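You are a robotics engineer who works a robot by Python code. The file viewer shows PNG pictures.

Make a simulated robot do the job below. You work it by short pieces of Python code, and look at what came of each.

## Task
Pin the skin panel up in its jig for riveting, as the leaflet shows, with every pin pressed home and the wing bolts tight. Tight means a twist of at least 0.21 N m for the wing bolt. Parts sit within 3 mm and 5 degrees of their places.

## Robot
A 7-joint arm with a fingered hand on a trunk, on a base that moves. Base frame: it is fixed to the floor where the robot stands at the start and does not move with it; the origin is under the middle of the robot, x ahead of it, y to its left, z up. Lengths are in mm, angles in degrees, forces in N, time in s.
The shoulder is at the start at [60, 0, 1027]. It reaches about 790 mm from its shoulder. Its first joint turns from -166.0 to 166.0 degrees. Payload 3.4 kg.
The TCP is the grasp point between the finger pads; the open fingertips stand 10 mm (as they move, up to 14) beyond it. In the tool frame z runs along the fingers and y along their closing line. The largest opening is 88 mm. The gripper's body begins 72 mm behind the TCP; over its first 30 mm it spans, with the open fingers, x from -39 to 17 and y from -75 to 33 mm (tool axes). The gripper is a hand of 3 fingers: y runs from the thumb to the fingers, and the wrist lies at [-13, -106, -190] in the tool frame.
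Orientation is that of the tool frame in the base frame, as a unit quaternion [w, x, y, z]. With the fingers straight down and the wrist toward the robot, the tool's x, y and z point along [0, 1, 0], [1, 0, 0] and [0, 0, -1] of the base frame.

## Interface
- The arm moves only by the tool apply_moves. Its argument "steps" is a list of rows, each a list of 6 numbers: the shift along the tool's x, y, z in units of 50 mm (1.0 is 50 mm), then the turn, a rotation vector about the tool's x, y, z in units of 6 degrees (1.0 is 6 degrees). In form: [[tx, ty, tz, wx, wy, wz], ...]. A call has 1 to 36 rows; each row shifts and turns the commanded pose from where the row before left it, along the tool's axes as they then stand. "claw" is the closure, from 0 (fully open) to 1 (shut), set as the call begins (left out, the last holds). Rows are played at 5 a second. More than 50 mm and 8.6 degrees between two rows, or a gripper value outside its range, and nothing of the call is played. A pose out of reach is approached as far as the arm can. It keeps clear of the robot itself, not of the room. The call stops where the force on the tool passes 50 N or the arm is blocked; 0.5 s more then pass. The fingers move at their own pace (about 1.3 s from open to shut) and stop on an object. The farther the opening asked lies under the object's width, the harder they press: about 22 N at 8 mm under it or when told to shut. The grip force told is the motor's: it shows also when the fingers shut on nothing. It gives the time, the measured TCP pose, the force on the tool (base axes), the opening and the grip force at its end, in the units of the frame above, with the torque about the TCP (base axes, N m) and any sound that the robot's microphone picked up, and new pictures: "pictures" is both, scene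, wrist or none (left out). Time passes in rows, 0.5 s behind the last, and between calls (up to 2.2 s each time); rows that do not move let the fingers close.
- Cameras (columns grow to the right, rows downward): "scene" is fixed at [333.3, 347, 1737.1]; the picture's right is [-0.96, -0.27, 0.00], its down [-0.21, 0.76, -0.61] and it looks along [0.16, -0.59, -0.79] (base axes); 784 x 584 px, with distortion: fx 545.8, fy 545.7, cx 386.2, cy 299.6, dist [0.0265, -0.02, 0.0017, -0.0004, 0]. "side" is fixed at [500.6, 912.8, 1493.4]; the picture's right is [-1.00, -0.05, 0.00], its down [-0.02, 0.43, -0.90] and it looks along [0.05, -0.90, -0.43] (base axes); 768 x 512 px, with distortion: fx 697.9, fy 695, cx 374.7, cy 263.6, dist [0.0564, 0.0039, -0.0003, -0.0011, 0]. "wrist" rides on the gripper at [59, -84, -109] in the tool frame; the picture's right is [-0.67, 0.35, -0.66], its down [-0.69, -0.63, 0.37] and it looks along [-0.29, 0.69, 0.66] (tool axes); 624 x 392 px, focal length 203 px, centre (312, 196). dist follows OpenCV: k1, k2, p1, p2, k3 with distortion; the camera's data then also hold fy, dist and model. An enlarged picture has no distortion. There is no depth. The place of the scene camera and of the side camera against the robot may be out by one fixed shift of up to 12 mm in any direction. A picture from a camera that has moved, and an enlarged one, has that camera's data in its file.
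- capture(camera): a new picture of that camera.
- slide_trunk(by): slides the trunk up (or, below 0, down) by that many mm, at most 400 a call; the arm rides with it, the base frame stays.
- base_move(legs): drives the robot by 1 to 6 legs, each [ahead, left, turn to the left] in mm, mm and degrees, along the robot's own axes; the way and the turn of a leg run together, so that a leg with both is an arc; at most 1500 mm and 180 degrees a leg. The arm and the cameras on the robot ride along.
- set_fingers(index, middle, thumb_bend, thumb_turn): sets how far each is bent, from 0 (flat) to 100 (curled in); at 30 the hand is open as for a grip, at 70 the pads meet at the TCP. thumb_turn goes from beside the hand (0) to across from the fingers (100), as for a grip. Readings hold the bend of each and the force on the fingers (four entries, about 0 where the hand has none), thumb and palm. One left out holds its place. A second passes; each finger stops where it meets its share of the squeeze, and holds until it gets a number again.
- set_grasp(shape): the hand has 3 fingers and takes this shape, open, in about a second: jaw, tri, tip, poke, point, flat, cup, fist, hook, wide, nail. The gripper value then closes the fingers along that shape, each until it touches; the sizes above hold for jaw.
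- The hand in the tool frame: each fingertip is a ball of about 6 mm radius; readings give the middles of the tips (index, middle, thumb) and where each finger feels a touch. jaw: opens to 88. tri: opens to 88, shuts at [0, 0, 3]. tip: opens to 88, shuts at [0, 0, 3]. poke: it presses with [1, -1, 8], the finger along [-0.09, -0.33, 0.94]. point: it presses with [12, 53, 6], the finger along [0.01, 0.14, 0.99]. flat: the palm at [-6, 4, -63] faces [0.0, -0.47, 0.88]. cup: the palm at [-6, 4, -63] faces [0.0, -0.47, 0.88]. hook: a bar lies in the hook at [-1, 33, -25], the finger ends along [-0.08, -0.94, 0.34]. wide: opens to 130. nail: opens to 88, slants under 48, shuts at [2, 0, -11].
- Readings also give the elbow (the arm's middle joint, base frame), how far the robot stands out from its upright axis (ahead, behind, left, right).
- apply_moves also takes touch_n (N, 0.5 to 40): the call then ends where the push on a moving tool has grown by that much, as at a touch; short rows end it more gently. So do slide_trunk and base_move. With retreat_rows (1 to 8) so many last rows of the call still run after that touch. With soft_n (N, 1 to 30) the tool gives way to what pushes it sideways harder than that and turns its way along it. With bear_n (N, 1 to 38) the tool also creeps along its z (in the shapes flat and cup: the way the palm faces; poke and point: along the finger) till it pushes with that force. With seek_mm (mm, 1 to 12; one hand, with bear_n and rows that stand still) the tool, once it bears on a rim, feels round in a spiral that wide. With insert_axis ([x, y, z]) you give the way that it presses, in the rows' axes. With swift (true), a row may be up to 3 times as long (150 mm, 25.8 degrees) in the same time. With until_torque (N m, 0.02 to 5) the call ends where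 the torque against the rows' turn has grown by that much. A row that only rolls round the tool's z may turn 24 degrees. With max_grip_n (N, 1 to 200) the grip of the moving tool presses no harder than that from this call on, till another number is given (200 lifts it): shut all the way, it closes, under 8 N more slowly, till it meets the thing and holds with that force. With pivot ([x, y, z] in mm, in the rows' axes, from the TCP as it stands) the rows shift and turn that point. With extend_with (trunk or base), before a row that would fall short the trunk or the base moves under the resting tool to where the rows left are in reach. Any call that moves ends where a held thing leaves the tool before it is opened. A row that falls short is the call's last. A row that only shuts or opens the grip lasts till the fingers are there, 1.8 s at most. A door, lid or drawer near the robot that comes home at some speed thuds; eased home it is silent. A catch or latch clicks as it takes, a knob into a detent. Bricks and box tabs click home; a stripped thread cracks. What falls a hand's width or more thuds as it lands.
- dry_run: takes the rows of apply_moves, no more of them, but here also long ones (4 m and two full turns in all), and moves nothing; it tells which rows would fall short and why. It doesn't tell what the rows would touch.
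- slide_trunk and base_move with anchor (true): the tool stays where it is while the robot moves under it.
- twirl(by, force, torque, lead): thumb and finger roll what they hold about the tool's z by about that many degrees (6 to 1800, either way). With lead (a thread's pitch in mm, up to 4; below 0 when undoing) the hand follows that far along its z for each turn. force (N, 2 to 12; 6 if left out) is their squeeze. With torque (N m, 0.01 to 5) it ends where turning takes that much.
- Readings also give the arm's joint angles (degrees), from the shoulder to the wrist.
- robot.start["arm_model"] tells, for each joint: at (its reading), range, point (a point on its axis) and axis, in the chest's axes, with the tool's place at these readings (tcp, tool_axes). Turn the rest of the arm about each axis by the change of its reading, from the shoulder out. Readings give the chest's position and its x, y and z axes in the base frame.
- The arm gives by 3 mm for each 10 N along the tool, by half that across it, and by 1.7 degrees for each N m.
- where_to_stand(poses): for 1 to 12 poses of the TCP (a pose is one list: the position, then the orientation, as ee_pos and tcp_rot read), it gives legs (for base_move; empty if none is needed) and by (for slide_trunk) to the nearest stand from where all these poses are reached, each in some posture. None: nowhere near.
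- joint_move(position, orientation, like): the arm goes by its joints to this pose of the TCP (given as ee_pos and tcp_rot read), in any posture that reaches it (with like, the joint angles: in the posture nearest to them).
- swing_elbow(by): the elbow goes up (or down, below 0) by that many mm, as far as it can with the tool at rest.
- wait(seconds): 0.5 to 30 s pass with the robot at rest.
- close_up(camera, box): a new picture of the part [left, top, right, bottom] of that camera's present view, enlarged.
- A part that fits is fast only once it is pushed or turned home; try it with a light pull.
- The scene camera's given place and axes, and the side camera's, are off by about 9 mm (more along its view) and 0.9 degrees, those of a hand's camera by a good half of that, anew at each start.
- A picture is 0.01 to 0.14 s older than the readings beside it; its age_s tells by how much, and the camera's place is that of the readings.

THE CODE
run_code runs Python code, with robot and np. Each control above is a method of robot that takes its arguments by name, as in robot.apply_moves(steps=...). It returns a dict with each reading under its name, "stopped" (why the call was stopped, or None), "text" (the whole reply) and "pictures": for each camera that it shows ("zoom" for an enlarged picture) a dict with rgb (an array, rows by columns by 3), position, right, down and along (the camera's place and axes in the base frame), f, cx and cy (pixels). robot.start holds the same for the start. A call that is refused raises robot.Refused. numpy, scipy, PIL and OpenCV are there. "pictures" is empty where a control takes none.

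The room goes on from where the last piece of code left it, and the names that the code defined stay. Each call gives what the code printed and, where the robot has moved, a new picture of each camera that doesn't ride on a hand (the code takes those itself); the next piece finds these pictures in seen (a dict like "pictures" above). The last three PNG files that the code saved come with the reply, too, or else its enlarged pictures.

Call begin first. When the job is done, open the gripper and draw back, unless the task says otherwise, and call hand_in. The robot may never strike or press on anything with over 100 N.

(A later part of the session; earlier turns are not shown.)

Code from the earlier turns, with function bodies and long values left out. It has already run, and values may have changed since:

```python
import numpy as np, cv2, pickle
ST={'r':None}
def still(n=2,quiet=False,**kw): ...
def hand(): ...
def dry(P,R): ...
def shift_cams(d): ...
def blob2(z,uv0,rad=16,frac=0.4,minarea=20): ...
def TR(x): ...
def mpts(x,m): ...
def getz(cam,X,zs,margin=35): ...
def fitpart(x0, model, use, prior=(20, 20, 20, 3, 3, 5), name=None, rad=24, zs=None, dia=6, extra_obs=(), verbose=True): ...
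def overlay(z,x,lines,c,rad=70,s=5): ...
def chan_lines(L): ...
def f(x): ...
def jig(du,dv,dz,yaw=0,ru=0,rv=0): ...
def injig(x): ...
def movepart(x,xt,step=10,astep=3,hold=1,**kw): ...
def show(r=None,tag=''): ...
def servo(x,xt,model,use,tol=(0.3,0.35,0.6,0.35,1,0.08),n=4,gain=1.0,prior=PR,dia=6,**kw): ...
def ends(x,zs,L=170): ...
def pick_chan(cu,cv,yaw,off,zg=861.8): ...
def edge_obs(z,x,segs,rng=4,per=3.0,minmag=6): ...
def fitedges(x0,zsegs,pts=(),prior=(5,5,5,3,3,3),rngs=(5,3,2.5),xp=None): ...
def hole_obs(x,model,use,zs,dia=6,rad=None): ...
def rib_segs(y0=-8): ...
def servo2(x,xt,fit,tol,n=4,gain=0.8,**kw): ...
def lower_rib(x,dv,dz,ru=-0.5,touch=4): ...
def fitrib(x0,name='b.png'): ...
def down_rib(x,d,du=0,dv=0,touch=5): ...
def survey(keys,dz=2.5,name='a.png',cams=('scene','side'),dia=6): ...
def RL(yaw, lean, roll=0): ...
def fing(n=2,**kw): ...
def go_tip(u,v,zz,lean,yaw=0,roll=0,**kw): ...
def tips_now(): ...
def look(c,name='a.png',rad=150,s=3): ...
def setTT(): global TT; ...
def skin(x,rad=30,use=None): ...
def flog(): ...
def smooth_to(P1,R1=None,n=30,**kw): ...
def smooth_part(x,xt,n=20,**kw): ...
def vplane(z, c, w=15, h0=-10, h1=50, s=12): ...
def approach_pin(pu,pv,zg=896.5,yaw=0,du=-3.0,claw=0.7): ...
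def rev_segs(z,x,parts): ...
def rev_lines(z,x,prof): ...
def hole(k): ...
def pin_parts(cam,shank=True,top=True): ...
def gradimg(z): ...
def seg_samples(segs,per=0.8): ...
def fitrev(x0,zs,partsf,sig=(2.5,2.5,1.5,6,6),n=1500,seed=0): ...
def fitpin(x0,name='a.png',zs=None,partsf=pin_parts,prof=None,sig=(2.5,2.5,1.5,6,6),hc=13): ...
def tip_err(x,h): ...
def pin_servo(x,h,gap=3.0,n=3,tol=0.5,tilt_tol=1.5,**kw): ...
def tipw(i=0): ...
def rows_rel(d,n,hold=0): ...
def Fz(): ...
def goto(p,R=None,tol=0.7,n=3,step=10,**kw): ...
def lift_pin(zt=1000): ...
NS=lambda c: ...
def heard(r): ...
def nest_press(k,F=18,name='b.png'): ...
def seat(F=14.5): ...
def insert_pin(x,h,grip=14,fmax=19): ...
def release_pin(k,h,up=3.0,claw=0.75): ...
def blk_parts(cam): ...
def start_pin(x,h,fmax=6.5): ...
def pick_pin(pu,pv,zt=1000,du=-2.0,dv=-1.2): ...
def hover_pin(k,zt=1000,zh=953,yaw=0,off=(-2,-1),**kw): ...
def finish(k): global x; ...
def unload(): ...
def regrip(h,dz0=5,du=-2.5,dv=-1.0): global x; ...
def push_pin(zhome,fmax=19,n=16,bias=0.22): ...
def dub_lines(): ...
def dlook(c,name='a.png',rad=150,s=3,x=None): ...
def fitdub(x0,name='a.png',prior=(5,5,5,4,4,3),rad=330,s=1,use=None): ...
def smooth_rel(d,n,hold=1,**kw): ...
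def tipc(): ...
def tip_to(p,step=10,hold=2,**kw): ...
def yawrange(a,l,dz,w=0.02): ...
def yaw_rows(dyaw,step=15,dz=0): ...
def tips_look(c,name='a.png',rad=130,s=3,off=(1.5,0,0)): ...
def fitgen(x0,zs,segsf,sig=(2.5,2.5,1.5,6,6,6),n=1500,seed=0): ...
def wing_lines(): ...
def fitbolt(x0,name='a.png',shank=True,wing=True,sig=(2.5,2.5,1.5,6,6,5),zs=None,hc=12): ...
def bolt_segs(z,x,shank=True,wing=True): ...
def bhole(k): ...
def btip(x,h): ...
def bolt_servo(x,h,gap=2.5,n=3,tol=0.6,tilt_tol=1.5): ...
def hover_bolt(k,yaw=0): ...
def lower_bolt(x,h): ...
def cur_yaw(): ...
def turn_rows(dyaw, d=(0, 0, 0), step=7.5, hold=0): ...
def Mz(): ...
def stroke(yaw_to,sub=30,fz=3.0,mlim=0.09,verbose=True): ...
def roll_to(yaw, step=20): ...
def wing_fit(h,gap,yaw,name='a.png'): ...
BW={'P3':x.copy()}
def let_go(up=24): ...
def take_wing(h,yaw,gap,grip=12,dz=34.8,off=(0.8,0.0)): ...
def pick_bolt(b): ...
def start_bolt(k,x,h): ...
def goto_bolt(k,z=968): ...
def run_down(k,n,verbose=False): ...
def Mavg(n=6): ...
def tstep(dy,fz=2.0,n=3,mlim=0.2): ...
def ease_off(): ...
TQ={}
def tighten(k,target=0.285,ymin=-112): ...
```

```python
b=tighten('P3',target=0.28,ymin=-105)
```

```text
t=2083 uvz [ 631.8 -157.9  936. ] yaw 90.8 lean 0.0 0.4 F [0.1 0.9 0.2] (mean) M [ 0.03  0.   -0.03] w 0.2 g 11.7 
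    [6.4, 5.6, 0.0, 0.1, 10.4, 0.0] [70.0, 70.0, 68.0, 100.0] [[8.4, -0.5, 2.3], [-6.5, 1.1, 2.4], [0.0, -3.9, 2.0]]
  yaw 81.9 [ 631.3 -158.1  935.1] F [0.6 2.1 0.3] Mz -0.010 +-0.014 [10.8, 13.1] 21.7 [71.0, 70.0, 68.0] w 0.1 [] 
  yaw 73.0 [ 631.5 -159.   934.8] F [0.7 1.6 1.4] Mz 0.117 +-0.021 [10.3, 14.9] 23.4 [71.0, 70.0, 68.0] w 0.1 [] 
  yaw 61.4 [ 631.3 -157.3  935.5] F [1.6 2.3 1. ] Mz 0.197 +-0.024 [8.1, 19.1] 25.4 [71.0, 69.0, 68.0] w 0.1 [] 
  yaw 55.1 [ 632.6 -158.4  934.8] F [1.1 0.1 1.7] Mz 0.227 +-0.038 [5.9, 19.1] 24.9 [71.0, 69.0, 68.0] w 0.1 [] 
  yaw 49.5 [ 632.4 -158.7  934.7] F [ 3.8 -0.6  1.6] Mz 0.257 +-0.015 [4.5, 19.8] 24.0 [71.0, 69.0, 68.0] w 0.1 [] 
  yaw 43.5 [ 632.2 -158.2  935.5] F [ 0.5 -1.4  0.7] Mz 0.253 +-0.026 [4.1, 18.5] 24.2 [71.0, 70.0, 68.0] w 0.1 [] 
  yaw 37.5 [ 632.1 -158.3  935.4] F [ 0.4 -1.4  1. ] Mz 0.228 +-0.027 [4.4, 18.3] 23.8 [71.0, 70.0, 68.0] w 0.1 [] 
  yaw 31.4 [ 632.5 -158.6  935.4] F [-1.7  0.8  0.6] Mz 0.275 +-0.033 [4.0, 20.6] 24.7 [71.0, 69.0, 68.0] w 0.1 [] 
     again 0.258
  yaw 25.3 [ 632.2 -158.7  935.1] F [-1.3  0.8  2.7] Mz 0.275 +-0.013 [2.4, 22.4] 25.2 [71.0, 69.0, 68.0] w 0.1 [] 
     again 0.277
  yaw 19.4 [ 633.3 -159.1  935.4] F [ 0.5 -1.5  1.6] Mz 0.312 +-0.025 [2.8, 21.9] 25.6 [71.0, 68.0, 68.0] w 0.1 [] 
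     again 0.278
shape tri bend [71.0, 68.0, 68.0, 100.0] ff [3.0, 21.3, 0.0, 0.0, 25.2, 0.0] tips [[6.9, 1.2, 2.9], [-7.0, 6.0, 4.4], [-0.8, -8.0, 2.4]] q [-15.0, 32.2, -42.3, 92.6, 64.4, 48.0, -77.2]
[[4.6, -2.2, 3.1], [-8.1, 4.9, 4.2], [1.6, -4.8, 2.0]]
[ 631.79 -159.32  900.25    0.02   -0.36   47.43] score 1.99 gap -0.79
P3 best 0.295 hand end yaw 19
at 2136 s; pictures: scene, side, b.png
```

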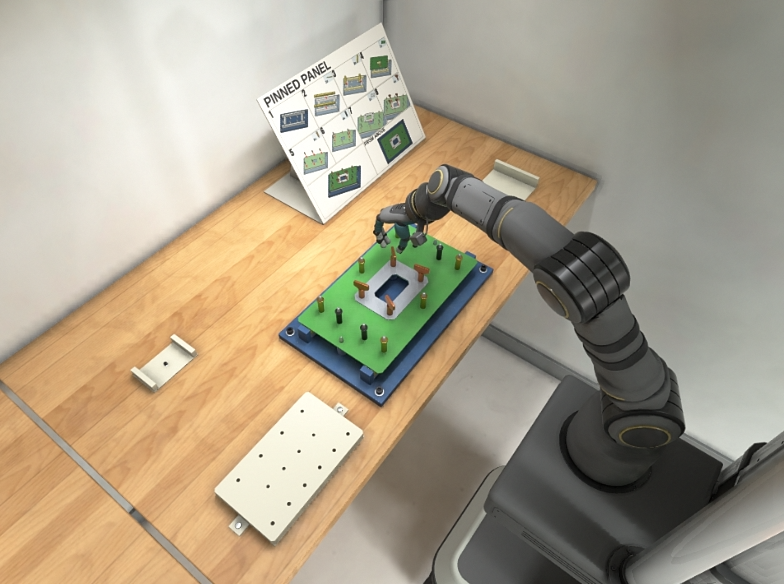

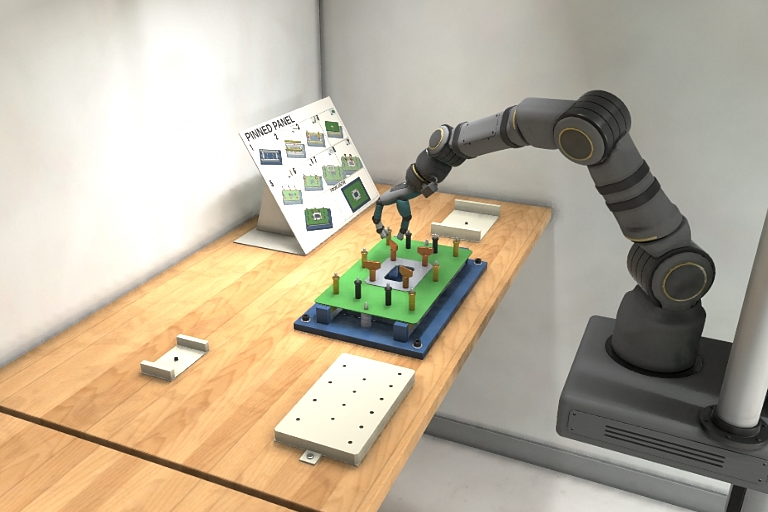

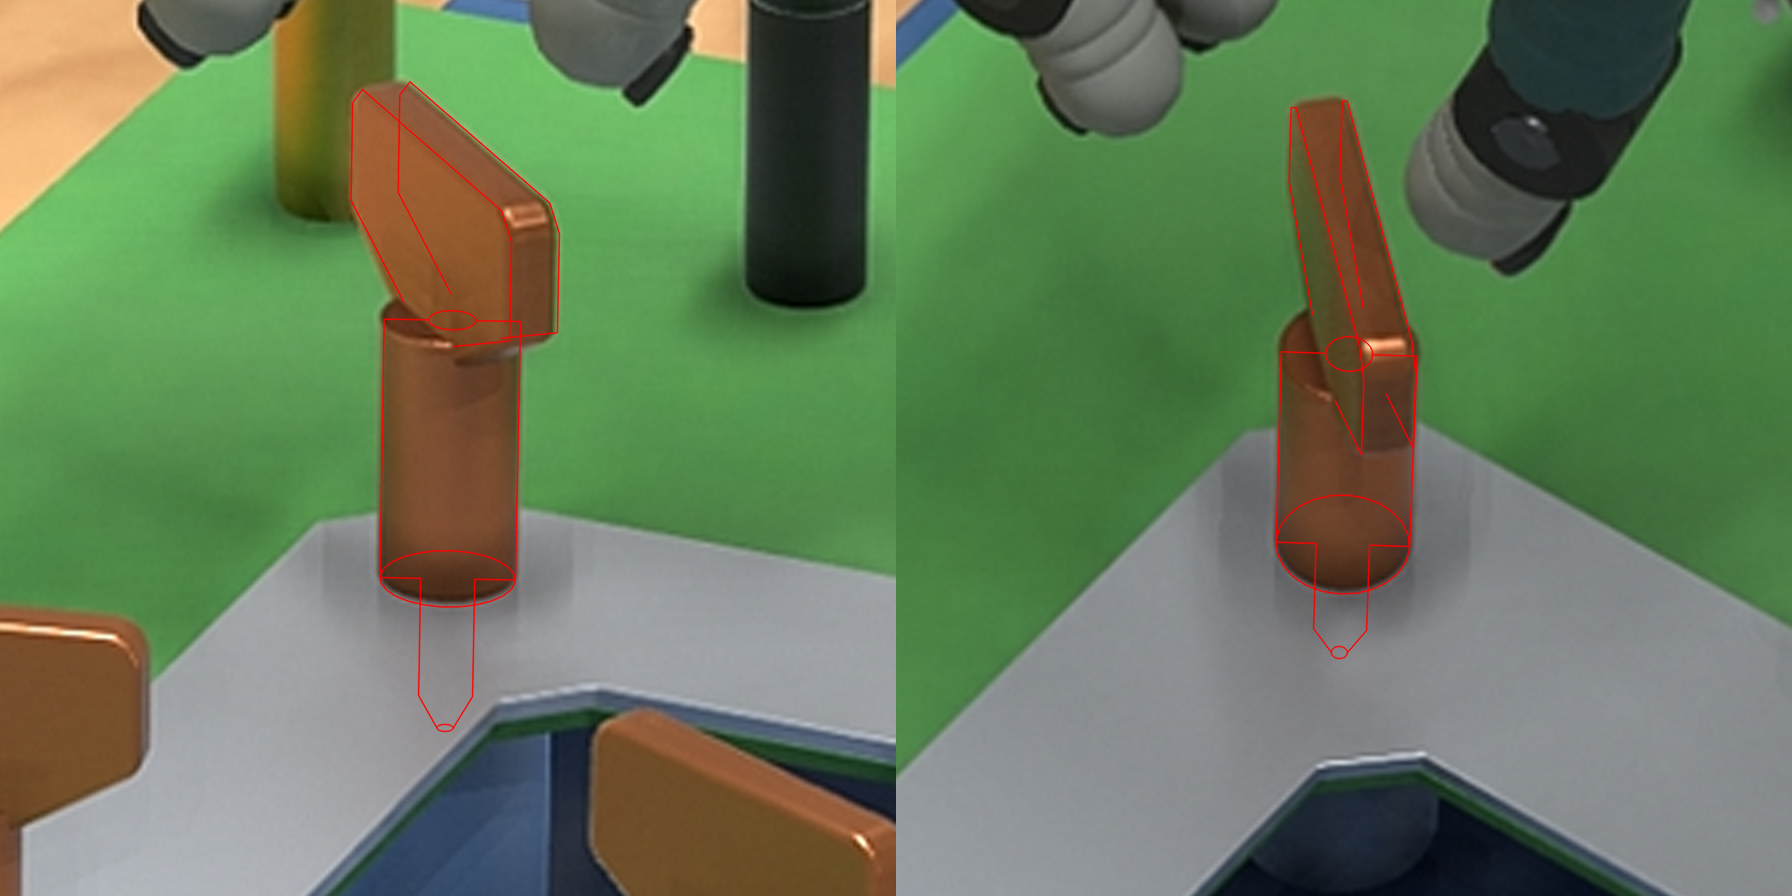

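```python
for it in range(2):
    b=tighten('P1',target=0.285,ymin=-105)
    if b is None or b>0.285 or BW['P1'][5]>-60: break
```

```text
t=2146 uvz [630.5 -54.8 934.2] yaw 101.0 lean -0.0 -0.3 F [ 0.1 -0.1  0.1] (mean) M [0.04 0.01 0.03] w 1.7 g 11.8 
    [5.2, 5.9, 0.0, 0.0, 11.0, 0.0] [70.0, 70.0, 68.0, 100.0] [[7.8, 1.0, 2.9], [-7.0, 2.4, 5.4], [-0.5, -3.2, 2.4]]
  yaw 91.6 [629.1 -54.2 935.4] F [-0.1 -1.3  1. ] Mz 0.033 +-0.005 [9.0, 14.0] 22.6 [71.0, 70.0, 69.0] w 0.0 [] 
  yaw 82.7 [631.7 -54.6 934.5] F [1.1 0.3 1.3] Mz -0.013 +-0.033 [9.0, 16.0] 21.6 [71.0, 70.0, 68.0] w 0.0 [] 
  yaw 62.8 [629.  -54.4 934.9] F [ 1.6  1.  -0. ] Mz 0.027 +-0.012 [10.0, 12.9] 20.6 [70.0, 70.0, 69.0] w 0.2 [] 
  yaw 42.8 [631.5 -55.8 934.2] F [2.5 0.6 0. ] Mz 0.013 +-0.017 [9.0, 16.4] 20.7 [70.0, 70.0, 69.0] w 0.2 [] 
  yaw 23.0 [630.7 -54.7 934.3] F [ 0.8 -2.1  1.2] Mz 0.023 +-0.009 [7.1, 15.5] 21.5 [71.0, 70.0, 69.0] w 0.0 [] 
  yaw 2.8 [630.1 -56.7 935.1] F [ 3.2 -2.   0.7] Mz 0.023 +-0.012 [8.1, 16.3] 21.6 [71.0, 70.0, 69.0] w 0.0 [] 
  yaw -17.2 [631.8 -56.5 933.9] F [ 0.5 -3.6  0.7] Mz 0.037 +-0.025 [7.6, 15.6] 22.8 [71.0, 70.0, 69.0] w 0.0 [] 
  yaw -37.5 [630.6 -57.2 934.2] F [ 0.3 -5.1  0.5] Mz 0.030 +-0.022 [8.4, 16.2] 21.9 [71.0, 70.0, 69.0] w 0.0 [] 
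  yaw -57.2 [630.1 -57.9 933.7] F [-1.7 -3.5  2.7] Mz 0.020 +-0.014 [8.4, 15.2] 22.9 [70.0, 70.0, 69.0] w 0.0 [] 
  yaw -77.2 [629.5 -57.8 933.6] F [-3.6 -1.5  2.3] Mz 0.027 +-0.034 [8.2, 16.6] 24.0 [70.0, 70.0, 69.0] w 0.0 [] 
  yaw -97.4 [629.1 -57.2 934. ] F [-1.7 -0.   2.7] Mz 0.050 +-0.024 [8.4, 15.6] 25.3 [70.0, 70.0, 69.0] w 0.0 [] 
  yaw -104.9 [629.2 -56.9 934.1] F [-2.7 -0.3  0.9] Mz 0.013 +-0.005 [8.6, 16.2] 24.1 [70.0, 70.0, 69.0] w 0.0 [] 
shape tri bend [70.0, 70.0, 69.0, 100.0] ff [8.6, 16.2, 0.0, 0.1, 24.1, 0.0] tips [[7.7, 3.6, 3.0], [-6.6, 4.8, 3.5], [0.8, -7.5, 2.1]] q [-41.4, 76.5, -86.6, 50.5, 40.2, 98.5, 89.6]
[[7.7, 0.9, 2.8], [-5.5, 1.8, 5.6], [0.9, -3.6, 2.7]]
[631.31 -54.97 900.99  -0.03   0.49 -98.5 ] score 2.23 gap -0.17
P1 best 0.050 hand end yaw -105
 t=2198 uvz [632.2 -55.  936.2] yaw 81.5 lean -0.0 0.2 F [ 0.3 -0.1  0. ] (mean) M [ 0.03  0.   -0.03] w 0.3 g 11.9 
    [6.8, 4.2, 0.1, 0.1, 11.1, 0.0] [70.0, 70.0, 69.0, 100.0] [[8.3, 0.5, 2.2], [-6.7, 2.0, 3.4], [0.0, -3.5, 1.5]]
  yaw 72.3 [629.4 -55.6 935.9] F [-0.5  1.   0.1] Mz 0.027 +-0.005 [12.6, 9.4] 21.0 [70.0, 71.0, 69.0] w 0.4 [] 
  yaw 63.6 [629.4 -55.3 936. ] F [-2.7  1.  -0. ] Mz 0.033 +-0.005 [10.9, 9.4] 20.6 [70.0, 70.0, 69.0] w 0.3 [] 
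  yaw 43.5 [629.1 -55.3 935.6] F [1.9 1.  1.1] Mz 0.020 +-0.014 [11.4, 12.2] 21.2 [70.0, 70.0, 69.0] w 0.3 [] 
  yaw 23.5 [629.7 -55.2 935.8] F [ 0.  -1.3 -0.1] Mz 0.033 +-0.017 [10.5, 10.9] 21.9 [70.0, 70.0, 69.0] w 0.3 [] 
  yaw 3.6 [631.6 -54.8 934.4] F [ 1.6 -3.3  1.6] Mz 0.043 +-0.017 [11.0, 11.1] 21.2 [71.0, 70.0, 69.0] w 0.3 [] 
  yaw -16.8 [630.6 -55.5 935.4] F [ 0.5 -2.2  1.5] Mz -0.007 +-0.012 [14.2, 7.3] 18.8 [71.0, 71.0, 71.0] w 0.2 [] 
  yaw -36.8 [630.1 -53.6 934.9] F [3.8 0.1 1.1] Mz -0.010 +-0.037 [10.5, 10.3] 17.0 [72.0, 70.0, 71.0] w 0.2 [] 
  yaw -56.5 [632.5 -54.4 935.3] F [3.3 0.4 3.2] Mz 0.047 +-0.005 [10.5, 11.0] 19.3 [72.0, 70.0, 70.0] w 0.2 [] 
  yaw -76.7 [632.  -55.6 933.4] F [ 1.2 -2.8  2.8] Mz 0.100 +-0.022 [10.9, 11.4] 19.5 [71.0, 70.0, 70.0] w 0.2 [] 
  yaw -88.4 [631.2 -55.9 934.3] F [ 0.5 -3.1  3.1] Mz 0.140 +-0.008 [10.1, 12.4] 19.6 [71.0, 70.0, 70.0] w 0.2 [] 
  yaw -100.6 [631.6 -56.6 935.1] F [-4.7 -2.7  0.8] Mz 0.120 +-0.014 [9.2, 12.1] 18.6 [71.0, 71.0, 70.0] w 0.2 [] 
  yaw -105.2 [631.8 -57.2 935.1] F [ 0.1 -2.8  1.4] Mz 0.153 +-0.012 [7.3, 13.6] 18.1 [72.0, 71.0, 70.0] w 0.2 [] 
shape tri bend [72.0, 71.0, 70.0, 100.0] ff [7.3, 13.6, 0.1, 0.0, 18.1, 0.0] tips [[4.0, 0.2, 1.9], [-7.3, 4.4, 1.7], [0.2, -3.7, 0.4]] q [-41.2, 76.4, -86.3, 49.6, 39.2, 98.5, 90.8]
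[[4.7, 0.3, 2.3], [-10.0, 2.4, 6.3], [-0.4, -4.2, 1.0]]
[631.32 -54.97 900.75   0.1    0.35 -93.86] score 2.20 gap -0.41
P1 best 0.153 hand end yaw -105
at 2243 s; pictures: scene, side, b.png
```

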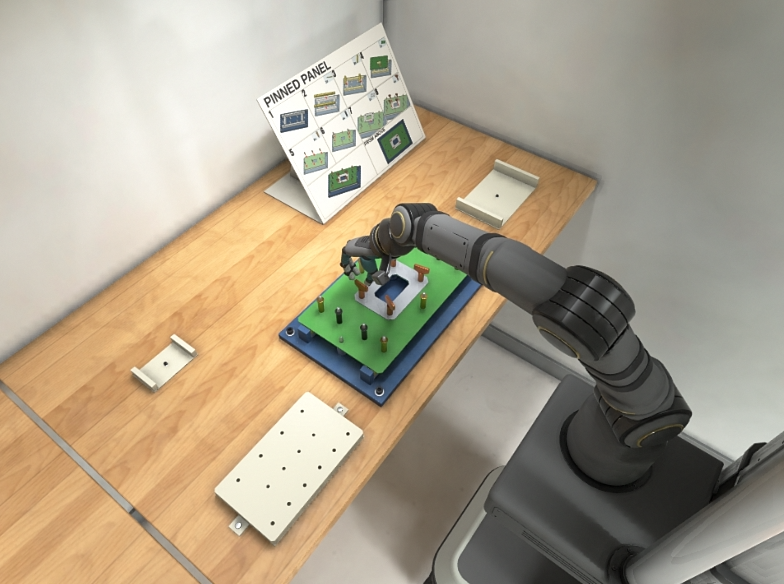

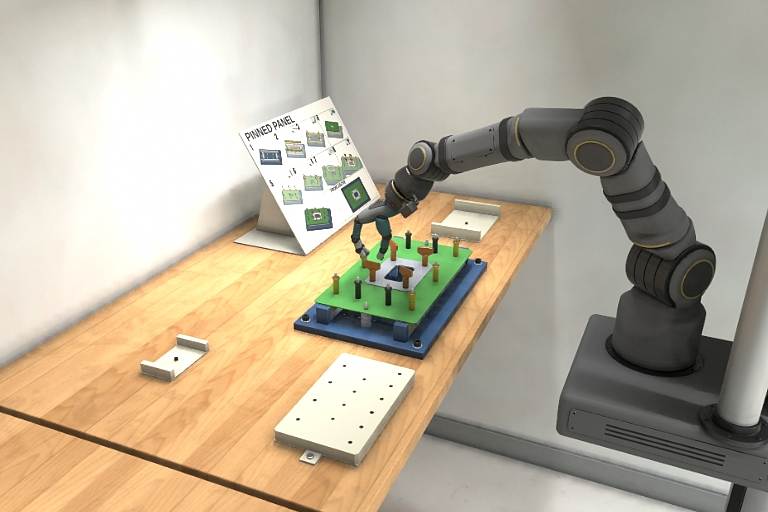

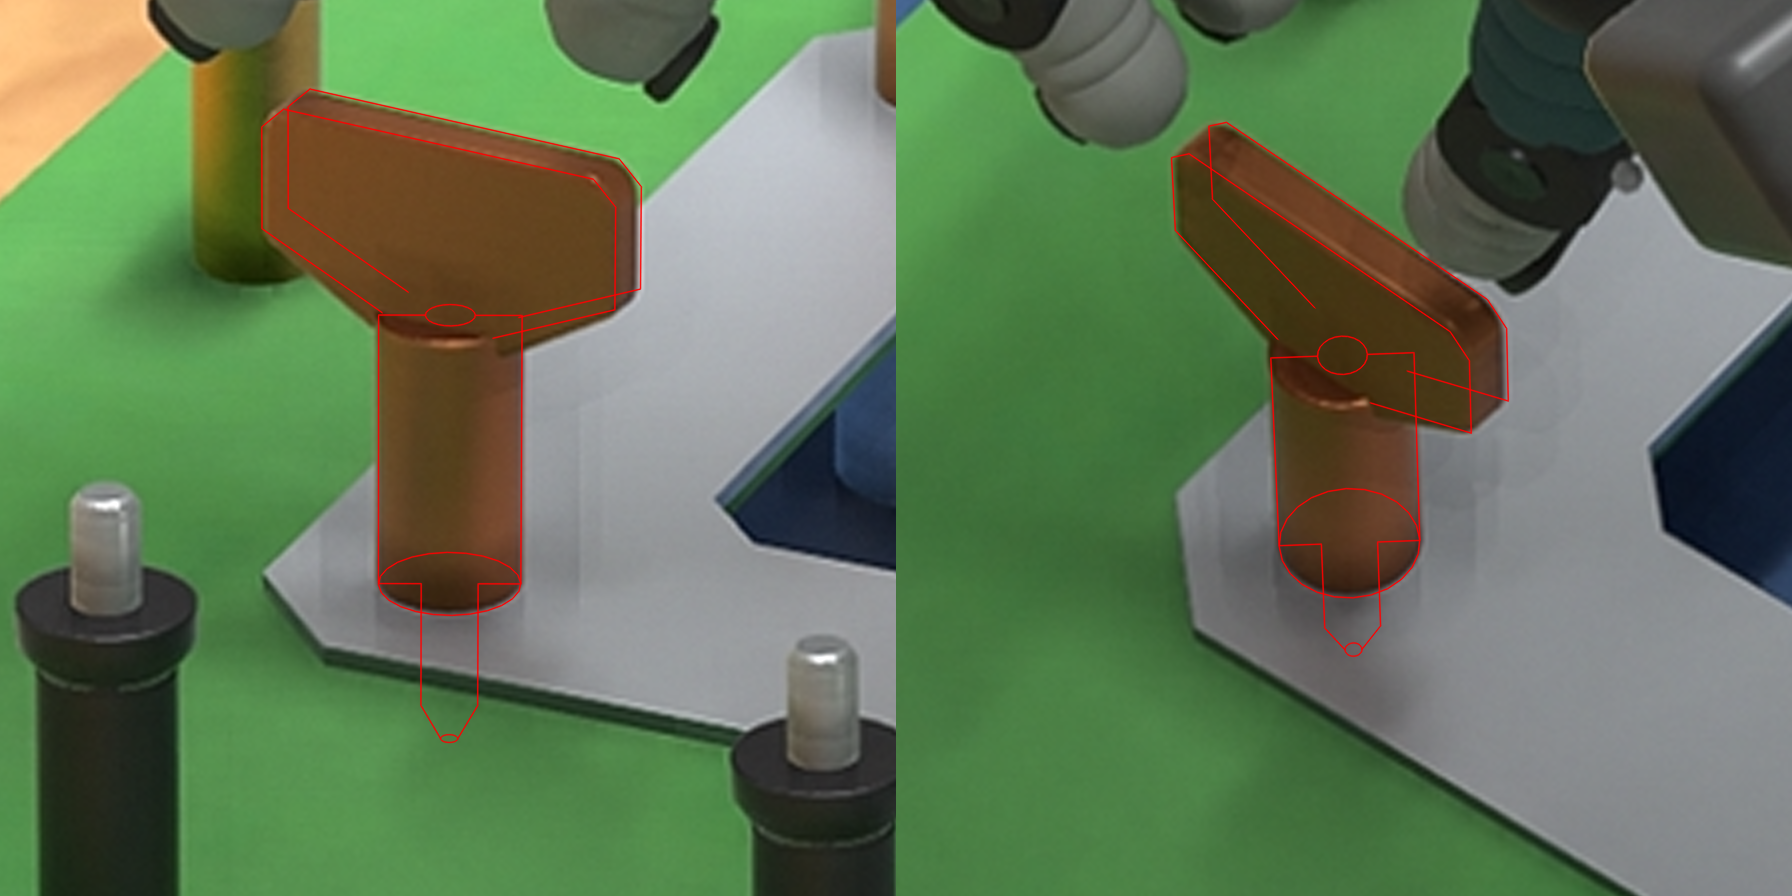

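```python
b=tighten('P1',target=0.285,ymin=-105)
```

```text
t=2249 uvz [630.  -56.2 935.1] yaw 86.2 lean -0.0 0.1 F [-0.2  0.7 -0. ] (mean) M [0.01 0.   0.02] w 2.0 g 11.8 
    [5.3, 6.4, 0.1, 0.1, 10.8, 0.0] [70.0, 70.0, 69.0, 100.0] [[6.4, 1.3, 3.2], [-7.8, 1.5, 2.7], [0.0, -3.1, 2.5]]
  yaw 77.5 [630.1 -56.8 936.3] F [2.1 0.5 1.3] Mz 0.037 +-0.024 [7.4, 13.2] 19.9 [71.0, 69.0, 70.0] w 0.1 [] 
  yaw 68.5 [630.1 -56.7 936.4] F [0.1 2.5 1.7] Mz 0.163 +-0.009 [6.1, 17.4] 20.9 [71.0, 68.0, 70.0] w 0.6 [] 
  yaw 56.4 [630.1 -56.6 936.5] F [0.6 2.5 1.3] Mz 0.180 +-0.022 [5.3, 18.7] 21.5 [71.0, 68.0, 70.0] w 0.7 [] 
  yaw 44.6 [629.7 -54.7 936.5] F [0.9 2.5 0.8] Mz 0.223 +-0.005 [6.0, 20.1] 24.1 [71.0, 68.0, 70.0] w 1.4 [] 
  yaw 38.6 [630.1 -54.7 936.2] F [-0.2  0.1  2.6] Mz 0.248 +-0.013 [3.8, 20.6] 24.5 [71.0, 68.0, 69.0] w 1.1 [] 
  yaw 33.0 [630.1 -54.7 936.5] F [ 0.9 -2.   1.4] Mz 0.230 +-0.028 [3.6, 19.7] 24.6 [71.0, 68.0, 69.0] w 0.3 [] 
  yaw 26.6 [630.1 -55.6 935.6] F [-0.7  0.   2.6] Mz 0.277 +-0.005 [3.7, 21.3] 25.3 [71.0, 68.0, 69.0] w 0.2 [] 
     again 0.270
  yaw 20.8 [629.7 -55.6 935.6] F [ 0.2 -1.3  2.6] Mz 0.273 +-0.021 [2.8, 20.1] 23.8 [71.0, 68.0, 69.0] w 0.5 [] 
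     again 0.235
  yaw 15.1 [629.8 -55.6 935.7] F [1.3 1.5 2.4] Mz 0.305 +-0.010 [2.6, 22.5] 23.1 [71.0, 67.0, 70.0] w 0.5 [] 
     again 0.288
shape tri bend [71.0, 67.0, 70.0, 100.0] ff [2.7, 22.2, 0.0, 0.0, 23.1, 0.0] tips [[6.8, 4.0, 3.7], [-7.3, 8.7, 3.4], [-0.7, -7.3, 2.0]] q [-35.2, 27.6, -46.5, 100.6, 59.4, 35.2, -60.4]
[[5.4, 0.1, 3.1], [-8.1, 5.8, 4.5], [1.1, -4.2, 2.1]]
[631.2  -54.89 900.85  -0.37   0.1   39.75] score 1.94 gap -0.31
P1 best 0.297 hand end yaw 15
at 2297 s; pictures: scene, side, b.png
```

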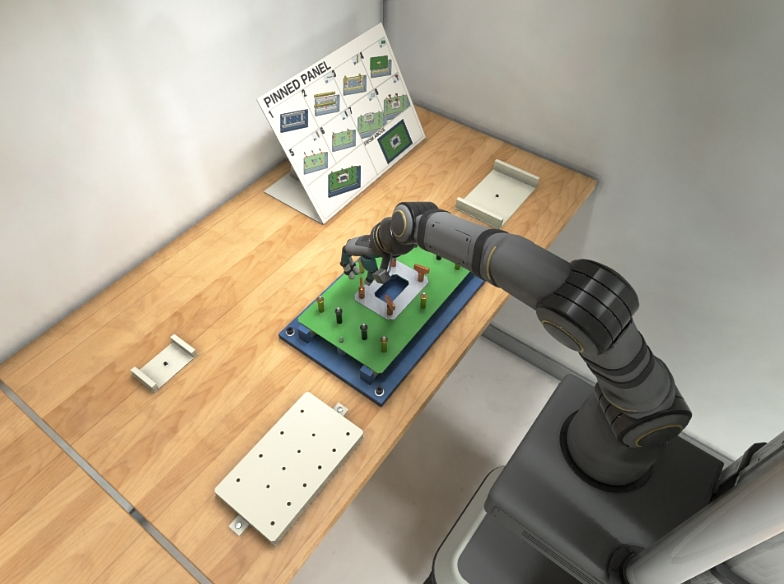

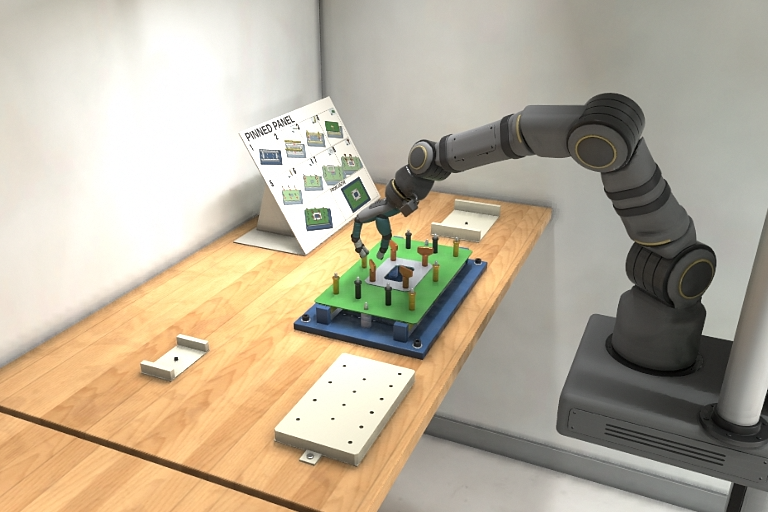

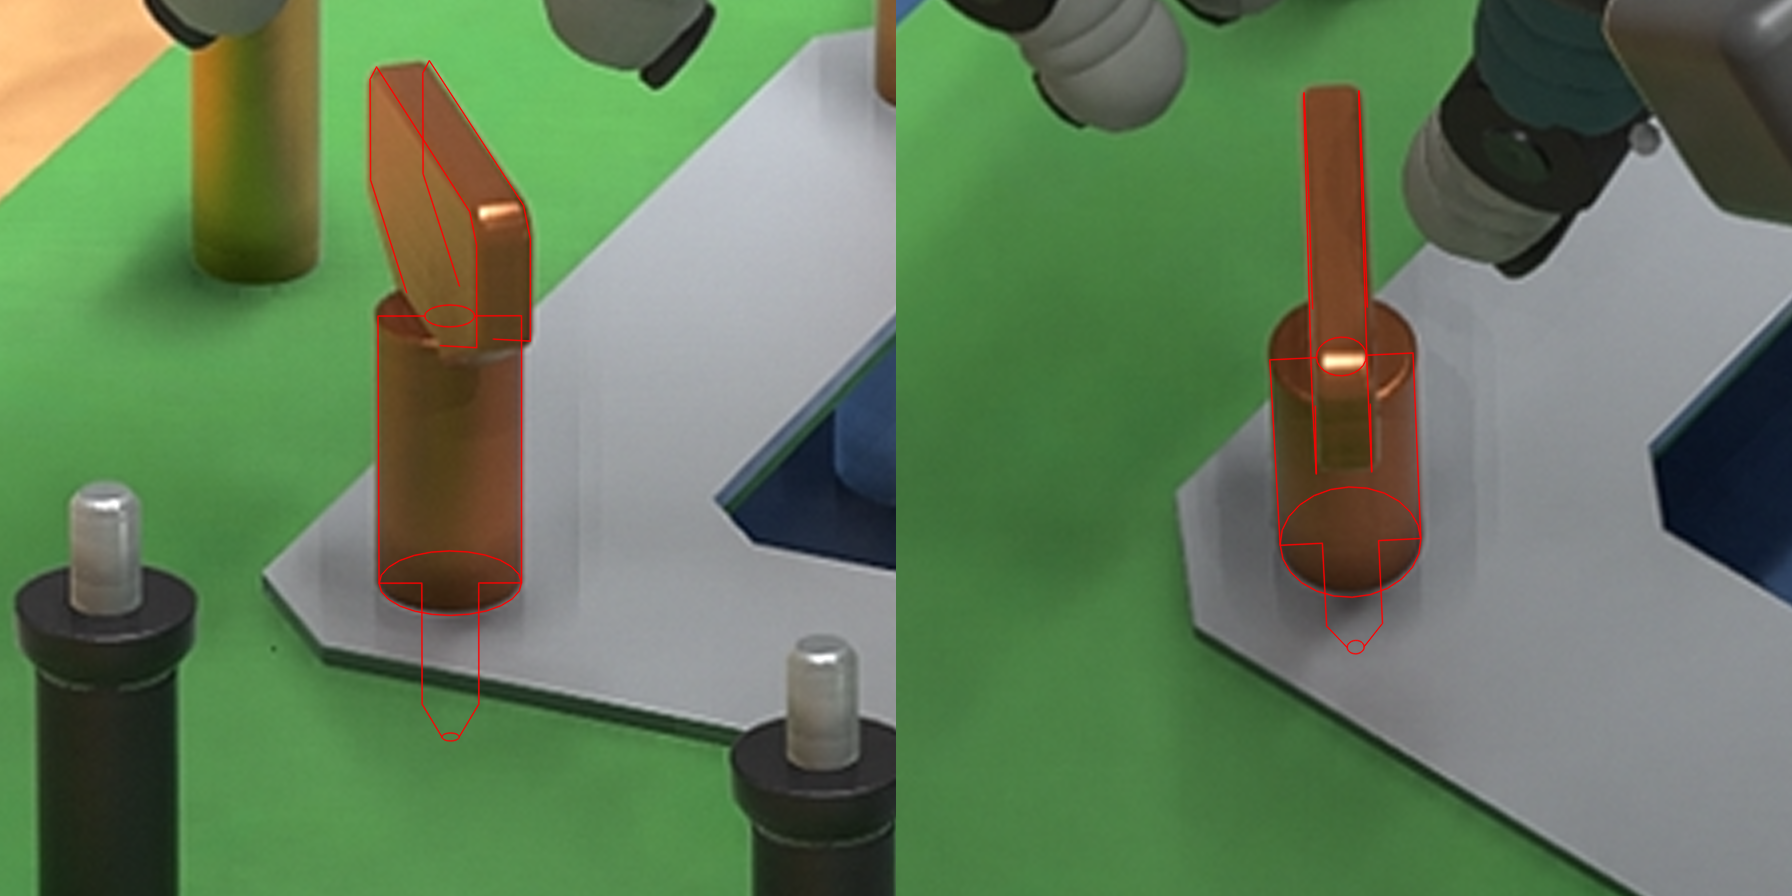

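```python
for it in range(2):
    b=tighten('P4',target=0.285,ymin=-105)
    if b is None or b>0.285 or BW['P4'][5]>-60: break
```

```text
t=2308 uvz [ 562.1 -158.   934.1] yaw 101.2 lean 0.1 -0.1 F [-0.5  0.3  0.3] (mean) M [0.03 0.04 0.06] w 0.5 g 11.8 
    [4.7, 6.8, 0.0, 0.0, 10.6, 0.0] [70.0, 70.0, 69.0, 100.0] [[7.2, 1.9, 2.9], [-7.7, 2.1, 4.3], [0.3, -4.0, 3.0]]
  yaw 92.1 [ 563.7 -160.4  934. ] F [3.1 0.9 1.2] Mz -0.010 +-0.014 [10.0, 12.0] 20.3 [71.0, 70.0, 71.0] w 0.0 [] 
  yaw 83.3 [ 564.6 -160.7  934.7] F [4.5 0.2 3.5] Mz 0.047 +-0.012 [11.6, 20.8] 20.6 [71.0, 70.0, 72.0] w 0.0 [] 
  yaw 62.9 [ 567.4 -162.4  933.3] F [ 3.3 -1.   1.2] Mz -0.030 +-0.037 [13.7, 10.2] 20.9 [70.0, 71.0, 73.0] w 0.0 [] 
  yaw 43.2 [ 565.8 -162.5  933.6] F [ 2.1 -4.4  1. ] Mz 0.027 +-0.017 [22.3, 17.7] 19.1 [70.0, 72.0, 73.0] w 0.0 [] 
  yaw 23.4 [ 565.  -163.2  932.5] F [-1.5 -4.5 -0.3] Mz 0.050 +-0.008 [14.0, 11.8] 20.4 [70.0, 72.0, 73.0] w 0.0 [] 
  yaw 3.5 [ 561.1 -162.2  932. ] F [-5.8 -1.   0.6] Mz 0.010 +-0.029 [22.9, 14.0] 20.3 [70.0, 73.0, 73.0] w 0.0 [] 
  yaw -16.7 [ 561.3 -162.4  932.5] F [-5.7 -1.5 -0. ] Mz 0.027 +-0.005 [12.7, 12.4] 22.4 [70.0, 73.0, 73.0] w 0.0 [] 
  yaw -36.6 [ 560.4 -162.3  932.4] F [-8.5 -1.4  1.3] Mz 0.063 +-0.017 [11.0, 10.6] 22.7 [70.0, 74.0, 74.0] w 0.0 [] 
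  yaw -56.7 [ 559.  -160.6  932.2] F [-6.3  4.1  1.3] Mz 0.053 +-0.012 [10.0, 8.4] 24.1 [70.0, 74.0, 74.0] w 0.0 [] 
  yaw -76.7 [ 558.1 -161.7  932.5] F [-4.7  5.7  0.5] Mz 0.067 +-0.005 [9.9, 7.7] 23.1 [70.0, 74.0, 74.0] w 0.0 [] 
  yaw -96.7 [ 558.6 -157.4  931.6] F [-0.8  3.7  3.4] Mz 0.023 +-0.005 [11.9, 5.8] 21.7 [70.0, 74.0, 74.0] w 0.0 [] 
  yaw -104.8 [ 559.  -156.9  931.6] F [-2.6  3.4  0.7] Mz 0.033 +-0.017 [12.1, 6.5] 21.1 [70.0, 74.0, 74.0] w 0.0 [] 
shape tri bend [70.0, 74.0, 74.0, 99.0] ff [12.1, 6.5, 0.1, 0.0, 21.1, 0.0] tips [[0.9, 4.9, 3.5], [-7.8, -6.7, -0.2], [6.1, -2.1, 0.4]] q [-51.8, 75.7, -93.5, 86.7, 41.3, 81.0, 69.5]
[[3.1, 6.0, 9.5], [-5.1, -6.6, 4.8], [3.1, -3.5, 6.8]]
[ 563.53 -159.34  900.41   -0.04    0.14 -105.16] score 1.23 gap -0.49
P4 best 0.067 hand end yaw -105
 t=2361 uvz [ 561.6 -160.9  935.4] yaw 74.7 lean -0.0 0.1 F [-0.5 -0.4 -0. ] (mean) M [ 0.01  0.01 -0.02] w 2.9 g 11.5 
    [5.0, 3.0, 0.0, 0.0, 10.0, 0.1] [66.0, 71.0, 69.0, 100.0] [[9.0, 6.5, 3.3], [-7.7, 0.2, 1.5], [-0.8, -2.9, 1.9]]
  yaw 65.8 [ 562.3 -160.3  936.2] F [-1.5 -2.5  0. ] Mz 0.017 +-0.012 [7.5, 11.1] 21.7 [70.0, 71.0, 69.0] w 2.9 [] 
  yaw 56.8 [ 562.  -160.   936.3] F [ 0.4 -0.9  0.9] Mz -0.007 +-0.005 [5.4, 8.5] 14.3 [70.0, 70.0, 69.0] w 2.5 [] 
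  yaw 36.9 [ 562.8 -160.   937. ] F [ 1.  -1.5  0.1] Mz 0.020 +-0.041 [5.4, 6.5] 13.0 [71.0, 70.0, 70.0] w 2.5 [] 
  yaw 16.7 [ 562.4 -161.   935.1] F [-0.1 -0.1  2.7] Mz 0.033 +-0.026 [7.8, 11.0] 18.7 [71.0, 70.0, 70.0] w 1.3 [] 
  yaw -3.1 [ 562.4 -160.5  935.4] F [-1.6 -1.9  0.3] Mz 0.023 +-0.009 [5.4, 11.4] 18.0 [71.0, 70.0, 71.0] w 0.4 [] 
  yaw -23.2 [ 562.2 -160.3  935. ] F [-0.6 -0.3  2.8] Mz 0.027 +-0.012 [6.3, 12.4] 19.1 [71.0, 70.0, 72.0] w 0.9 [] 
  yaw -43.1 [ 562.  -157.8  935.2] F [-1.1  0.5  2.9] Mz 0.043 +-0.024 [6.6, 10.6] 18.3 [71.0, 70.0, 73.0] w 0.0 [] 
  yaw -63.2 [ 561.9 -158.   935.4] F [1.1 1.  0.6] Mz 0.073 +-0.019 [5.2, 12.3] 18.1 [71.0, 70.0, 72.0] w 0.4 [] 
  yaw -75.1 [ 562.  -159.   934.8] F [0.6 0.5 2.8] Mz 0.097 +-0.021 [4.2, 13.6] 18.8 [71.0, 70.0, 72.0] w 0.5 [] 
  yaw -87.1 [ 560.6 -160.6  935.9] F [-1.7  0.8  0.2] Mz 0.090 +-0.000 [3.9, 13.6] 17.9 [71.0, 69.0, 72.0] w 0.0 [] 
  yaw -98.8 [ 560.8 -160.7  935.7] F [2.1 0.4 2.6] Mz 0.147 +-0.012 [2.1, 15.9] 18.4 [71.0, 69.0, 72.0] w 0.0 [] 
  yaw -105.1 [ 560.9 -160.7  935.6] F [-0.7  0.9  2.7] Mz 0.143 +-0.012 [2.2, 15.6] 19.0 [71.0, 69.0, 72.0] w 0.0 [] 
shape tri bend [71.0, 69.0, 72.0, 100.0] ff [2.2, 15.6, 0.1, 0.1, 19.0, 0.0] tips [[6.1, 3.2, 2.6], [-7.4, 5.9, 4.1], [-1.1, -2.5, 0.9]] q [-51.1, 77.8, -95.1, 85.7, 43.1, 82.3, 69.0]
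[[6.0, 0.4, 1.8], [-7.9, 5.3, 8.2], [-0.9, -2.4, 1.0]]
[ 563.5  -159.28  900.42   -0.06    0.47  -88.65] score 2.13 gap -0.48
P4 best 0.147 hand end yaw -105
at 2406 s; pictures: scene, side, b.png
```

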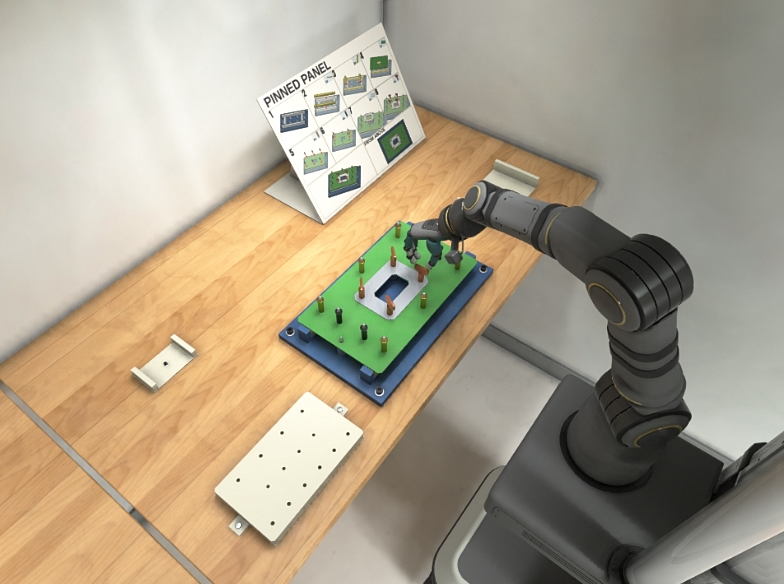

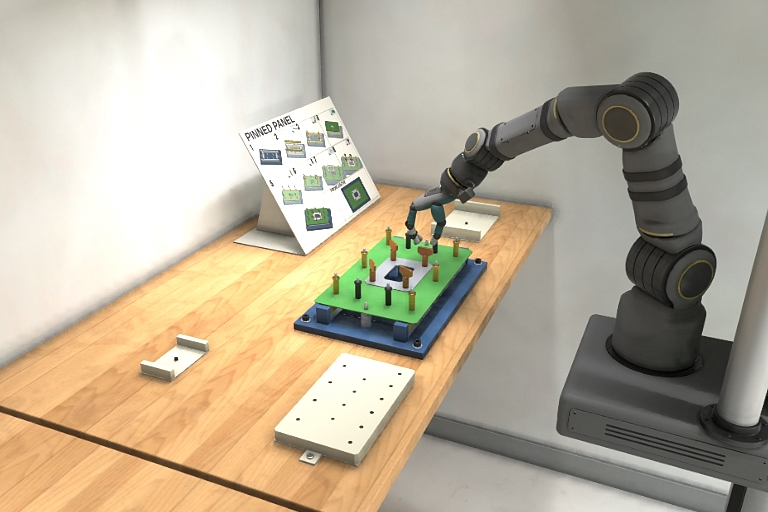

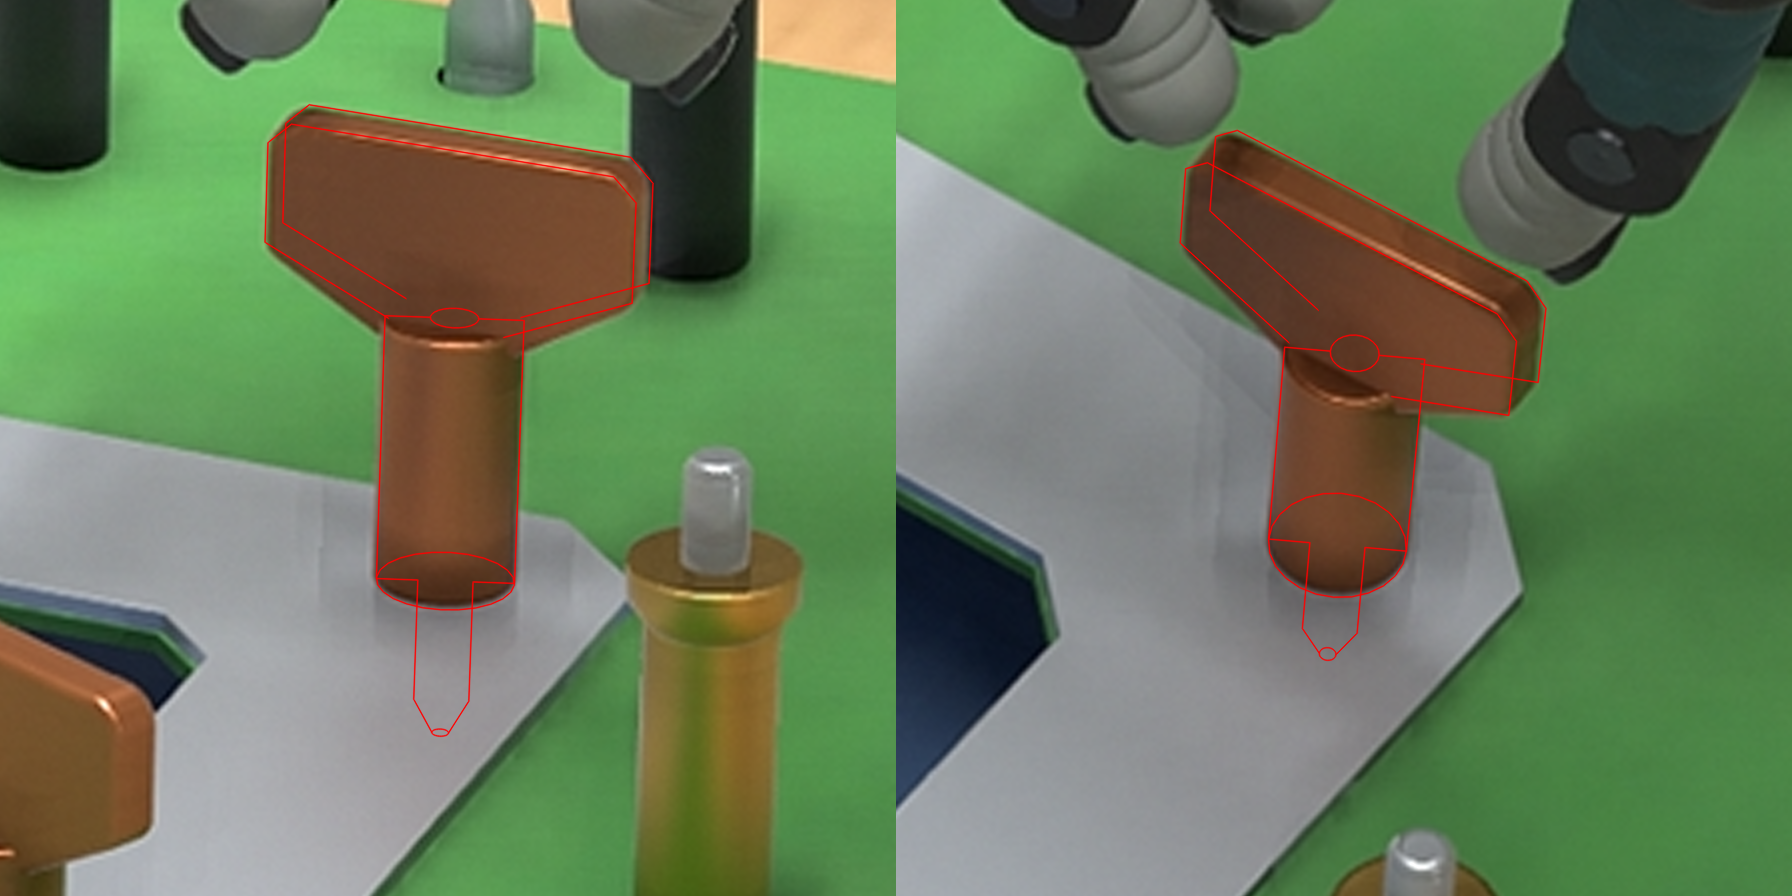

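```python
b=tighten('P4',target=0.285,ymin=-105)
```

```text
t=2413 uvz [ 564.6 -159.   934.8] yaw 91.6 lean 0.1 -0.1 F [-0.1 -0.3  0.2] (mean) M [ 0.02  0.02 -0.05] w 0.2 g 12.3 
    [6.2, 4.7, 0.0, 0.0, 11.9, 0.0] [70.0, 70.0, 69.0, 100.0] [[7.3, 1.5, 3.3], [-6.8, 1.9, 3.2], [0.7, -3.2, 2.4]]
  yaw 82.7 [ 562.2 -159.2  933.9] F [-0.9 -1.1  0.4] Mz 0.037 +-0.024 [11.3, 10.5] 22.0 [71.0, 70.0, 70.0] w 0.0 [] 
  yaw 73.9 [ 562.1 -159.3  934.2] F [-0.7  1.7 -0.1] Mz 0.060 +-0.033 [7.3, 16.3] 22.1 [71.0, 69.0, 70.0] w 0.0 [] 
  yaw 53.8 [ 562.7 -159.9  934.1] F [-1.9  2.3  0.1] Mz 0.170 +-0.043 [7.6, 15.2] 23.0 [71.0, 68.0, 70.0] w 0.0 [] 
  yaw 42.2 [ 562.8 -159.4  934.1] F [-0.9  1.4  0.5] Mz 0.270 +-0.016 [7.5, 21.3] 27.4 [71.0, 68.0, 70.0] w 0.0 [] 
     again 0.258
  yaw 35.7 [ 561.8 -158.9  933.7] F [ 0.7 -0.2  2.5] Mz 0.267 +-0.017 [6.1, 21.4] 27.4 [71.0, 68.0, 70.0] w 0.0 [] 
  yaw 29.8 [ 561.8 -159.3  933.7] F [ 0.9 -1.3  2.7] Mz 0.243 +-0.033 [6.3, 19.7] 27.0 [71.0, 68.0, 70.0] w 0.0 [] 
  yaw 24.3 [ 561.6 -159.   933.9] F [ 0.6 -0.4  1. ] Mz 0.302 +-0.012 [5.4, 22.5] 28.1 [71.0, 67.0, 70.0] w 0.0 [] 
     again 0.303
shape tri bend [71.0, 67.0, 70.0, 100.0] ff [5.5, 22.3, 0.0, 0.1, 27.8, 0.0] tips [[6.0, 1.7, 2.9], [-7.8, 8.9, 3.7], [-1.5, -7.2, 1.6]] q [-24.8, 22.6, -53.6, 109.3, 66.3, 49.6, -90.5]
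[[5.2, -1.2, 3.7], [-8.3, 7.1, 2.9], [0.4, -3.9, 2.1]]
[ 563.57 -159.39  900.27    0.13   -0.29   53.27] score 2.06 gap -0.63
P4 best 0.302 hand end yaw 24
at 2450 s; pictures: scene, side, b.png
```

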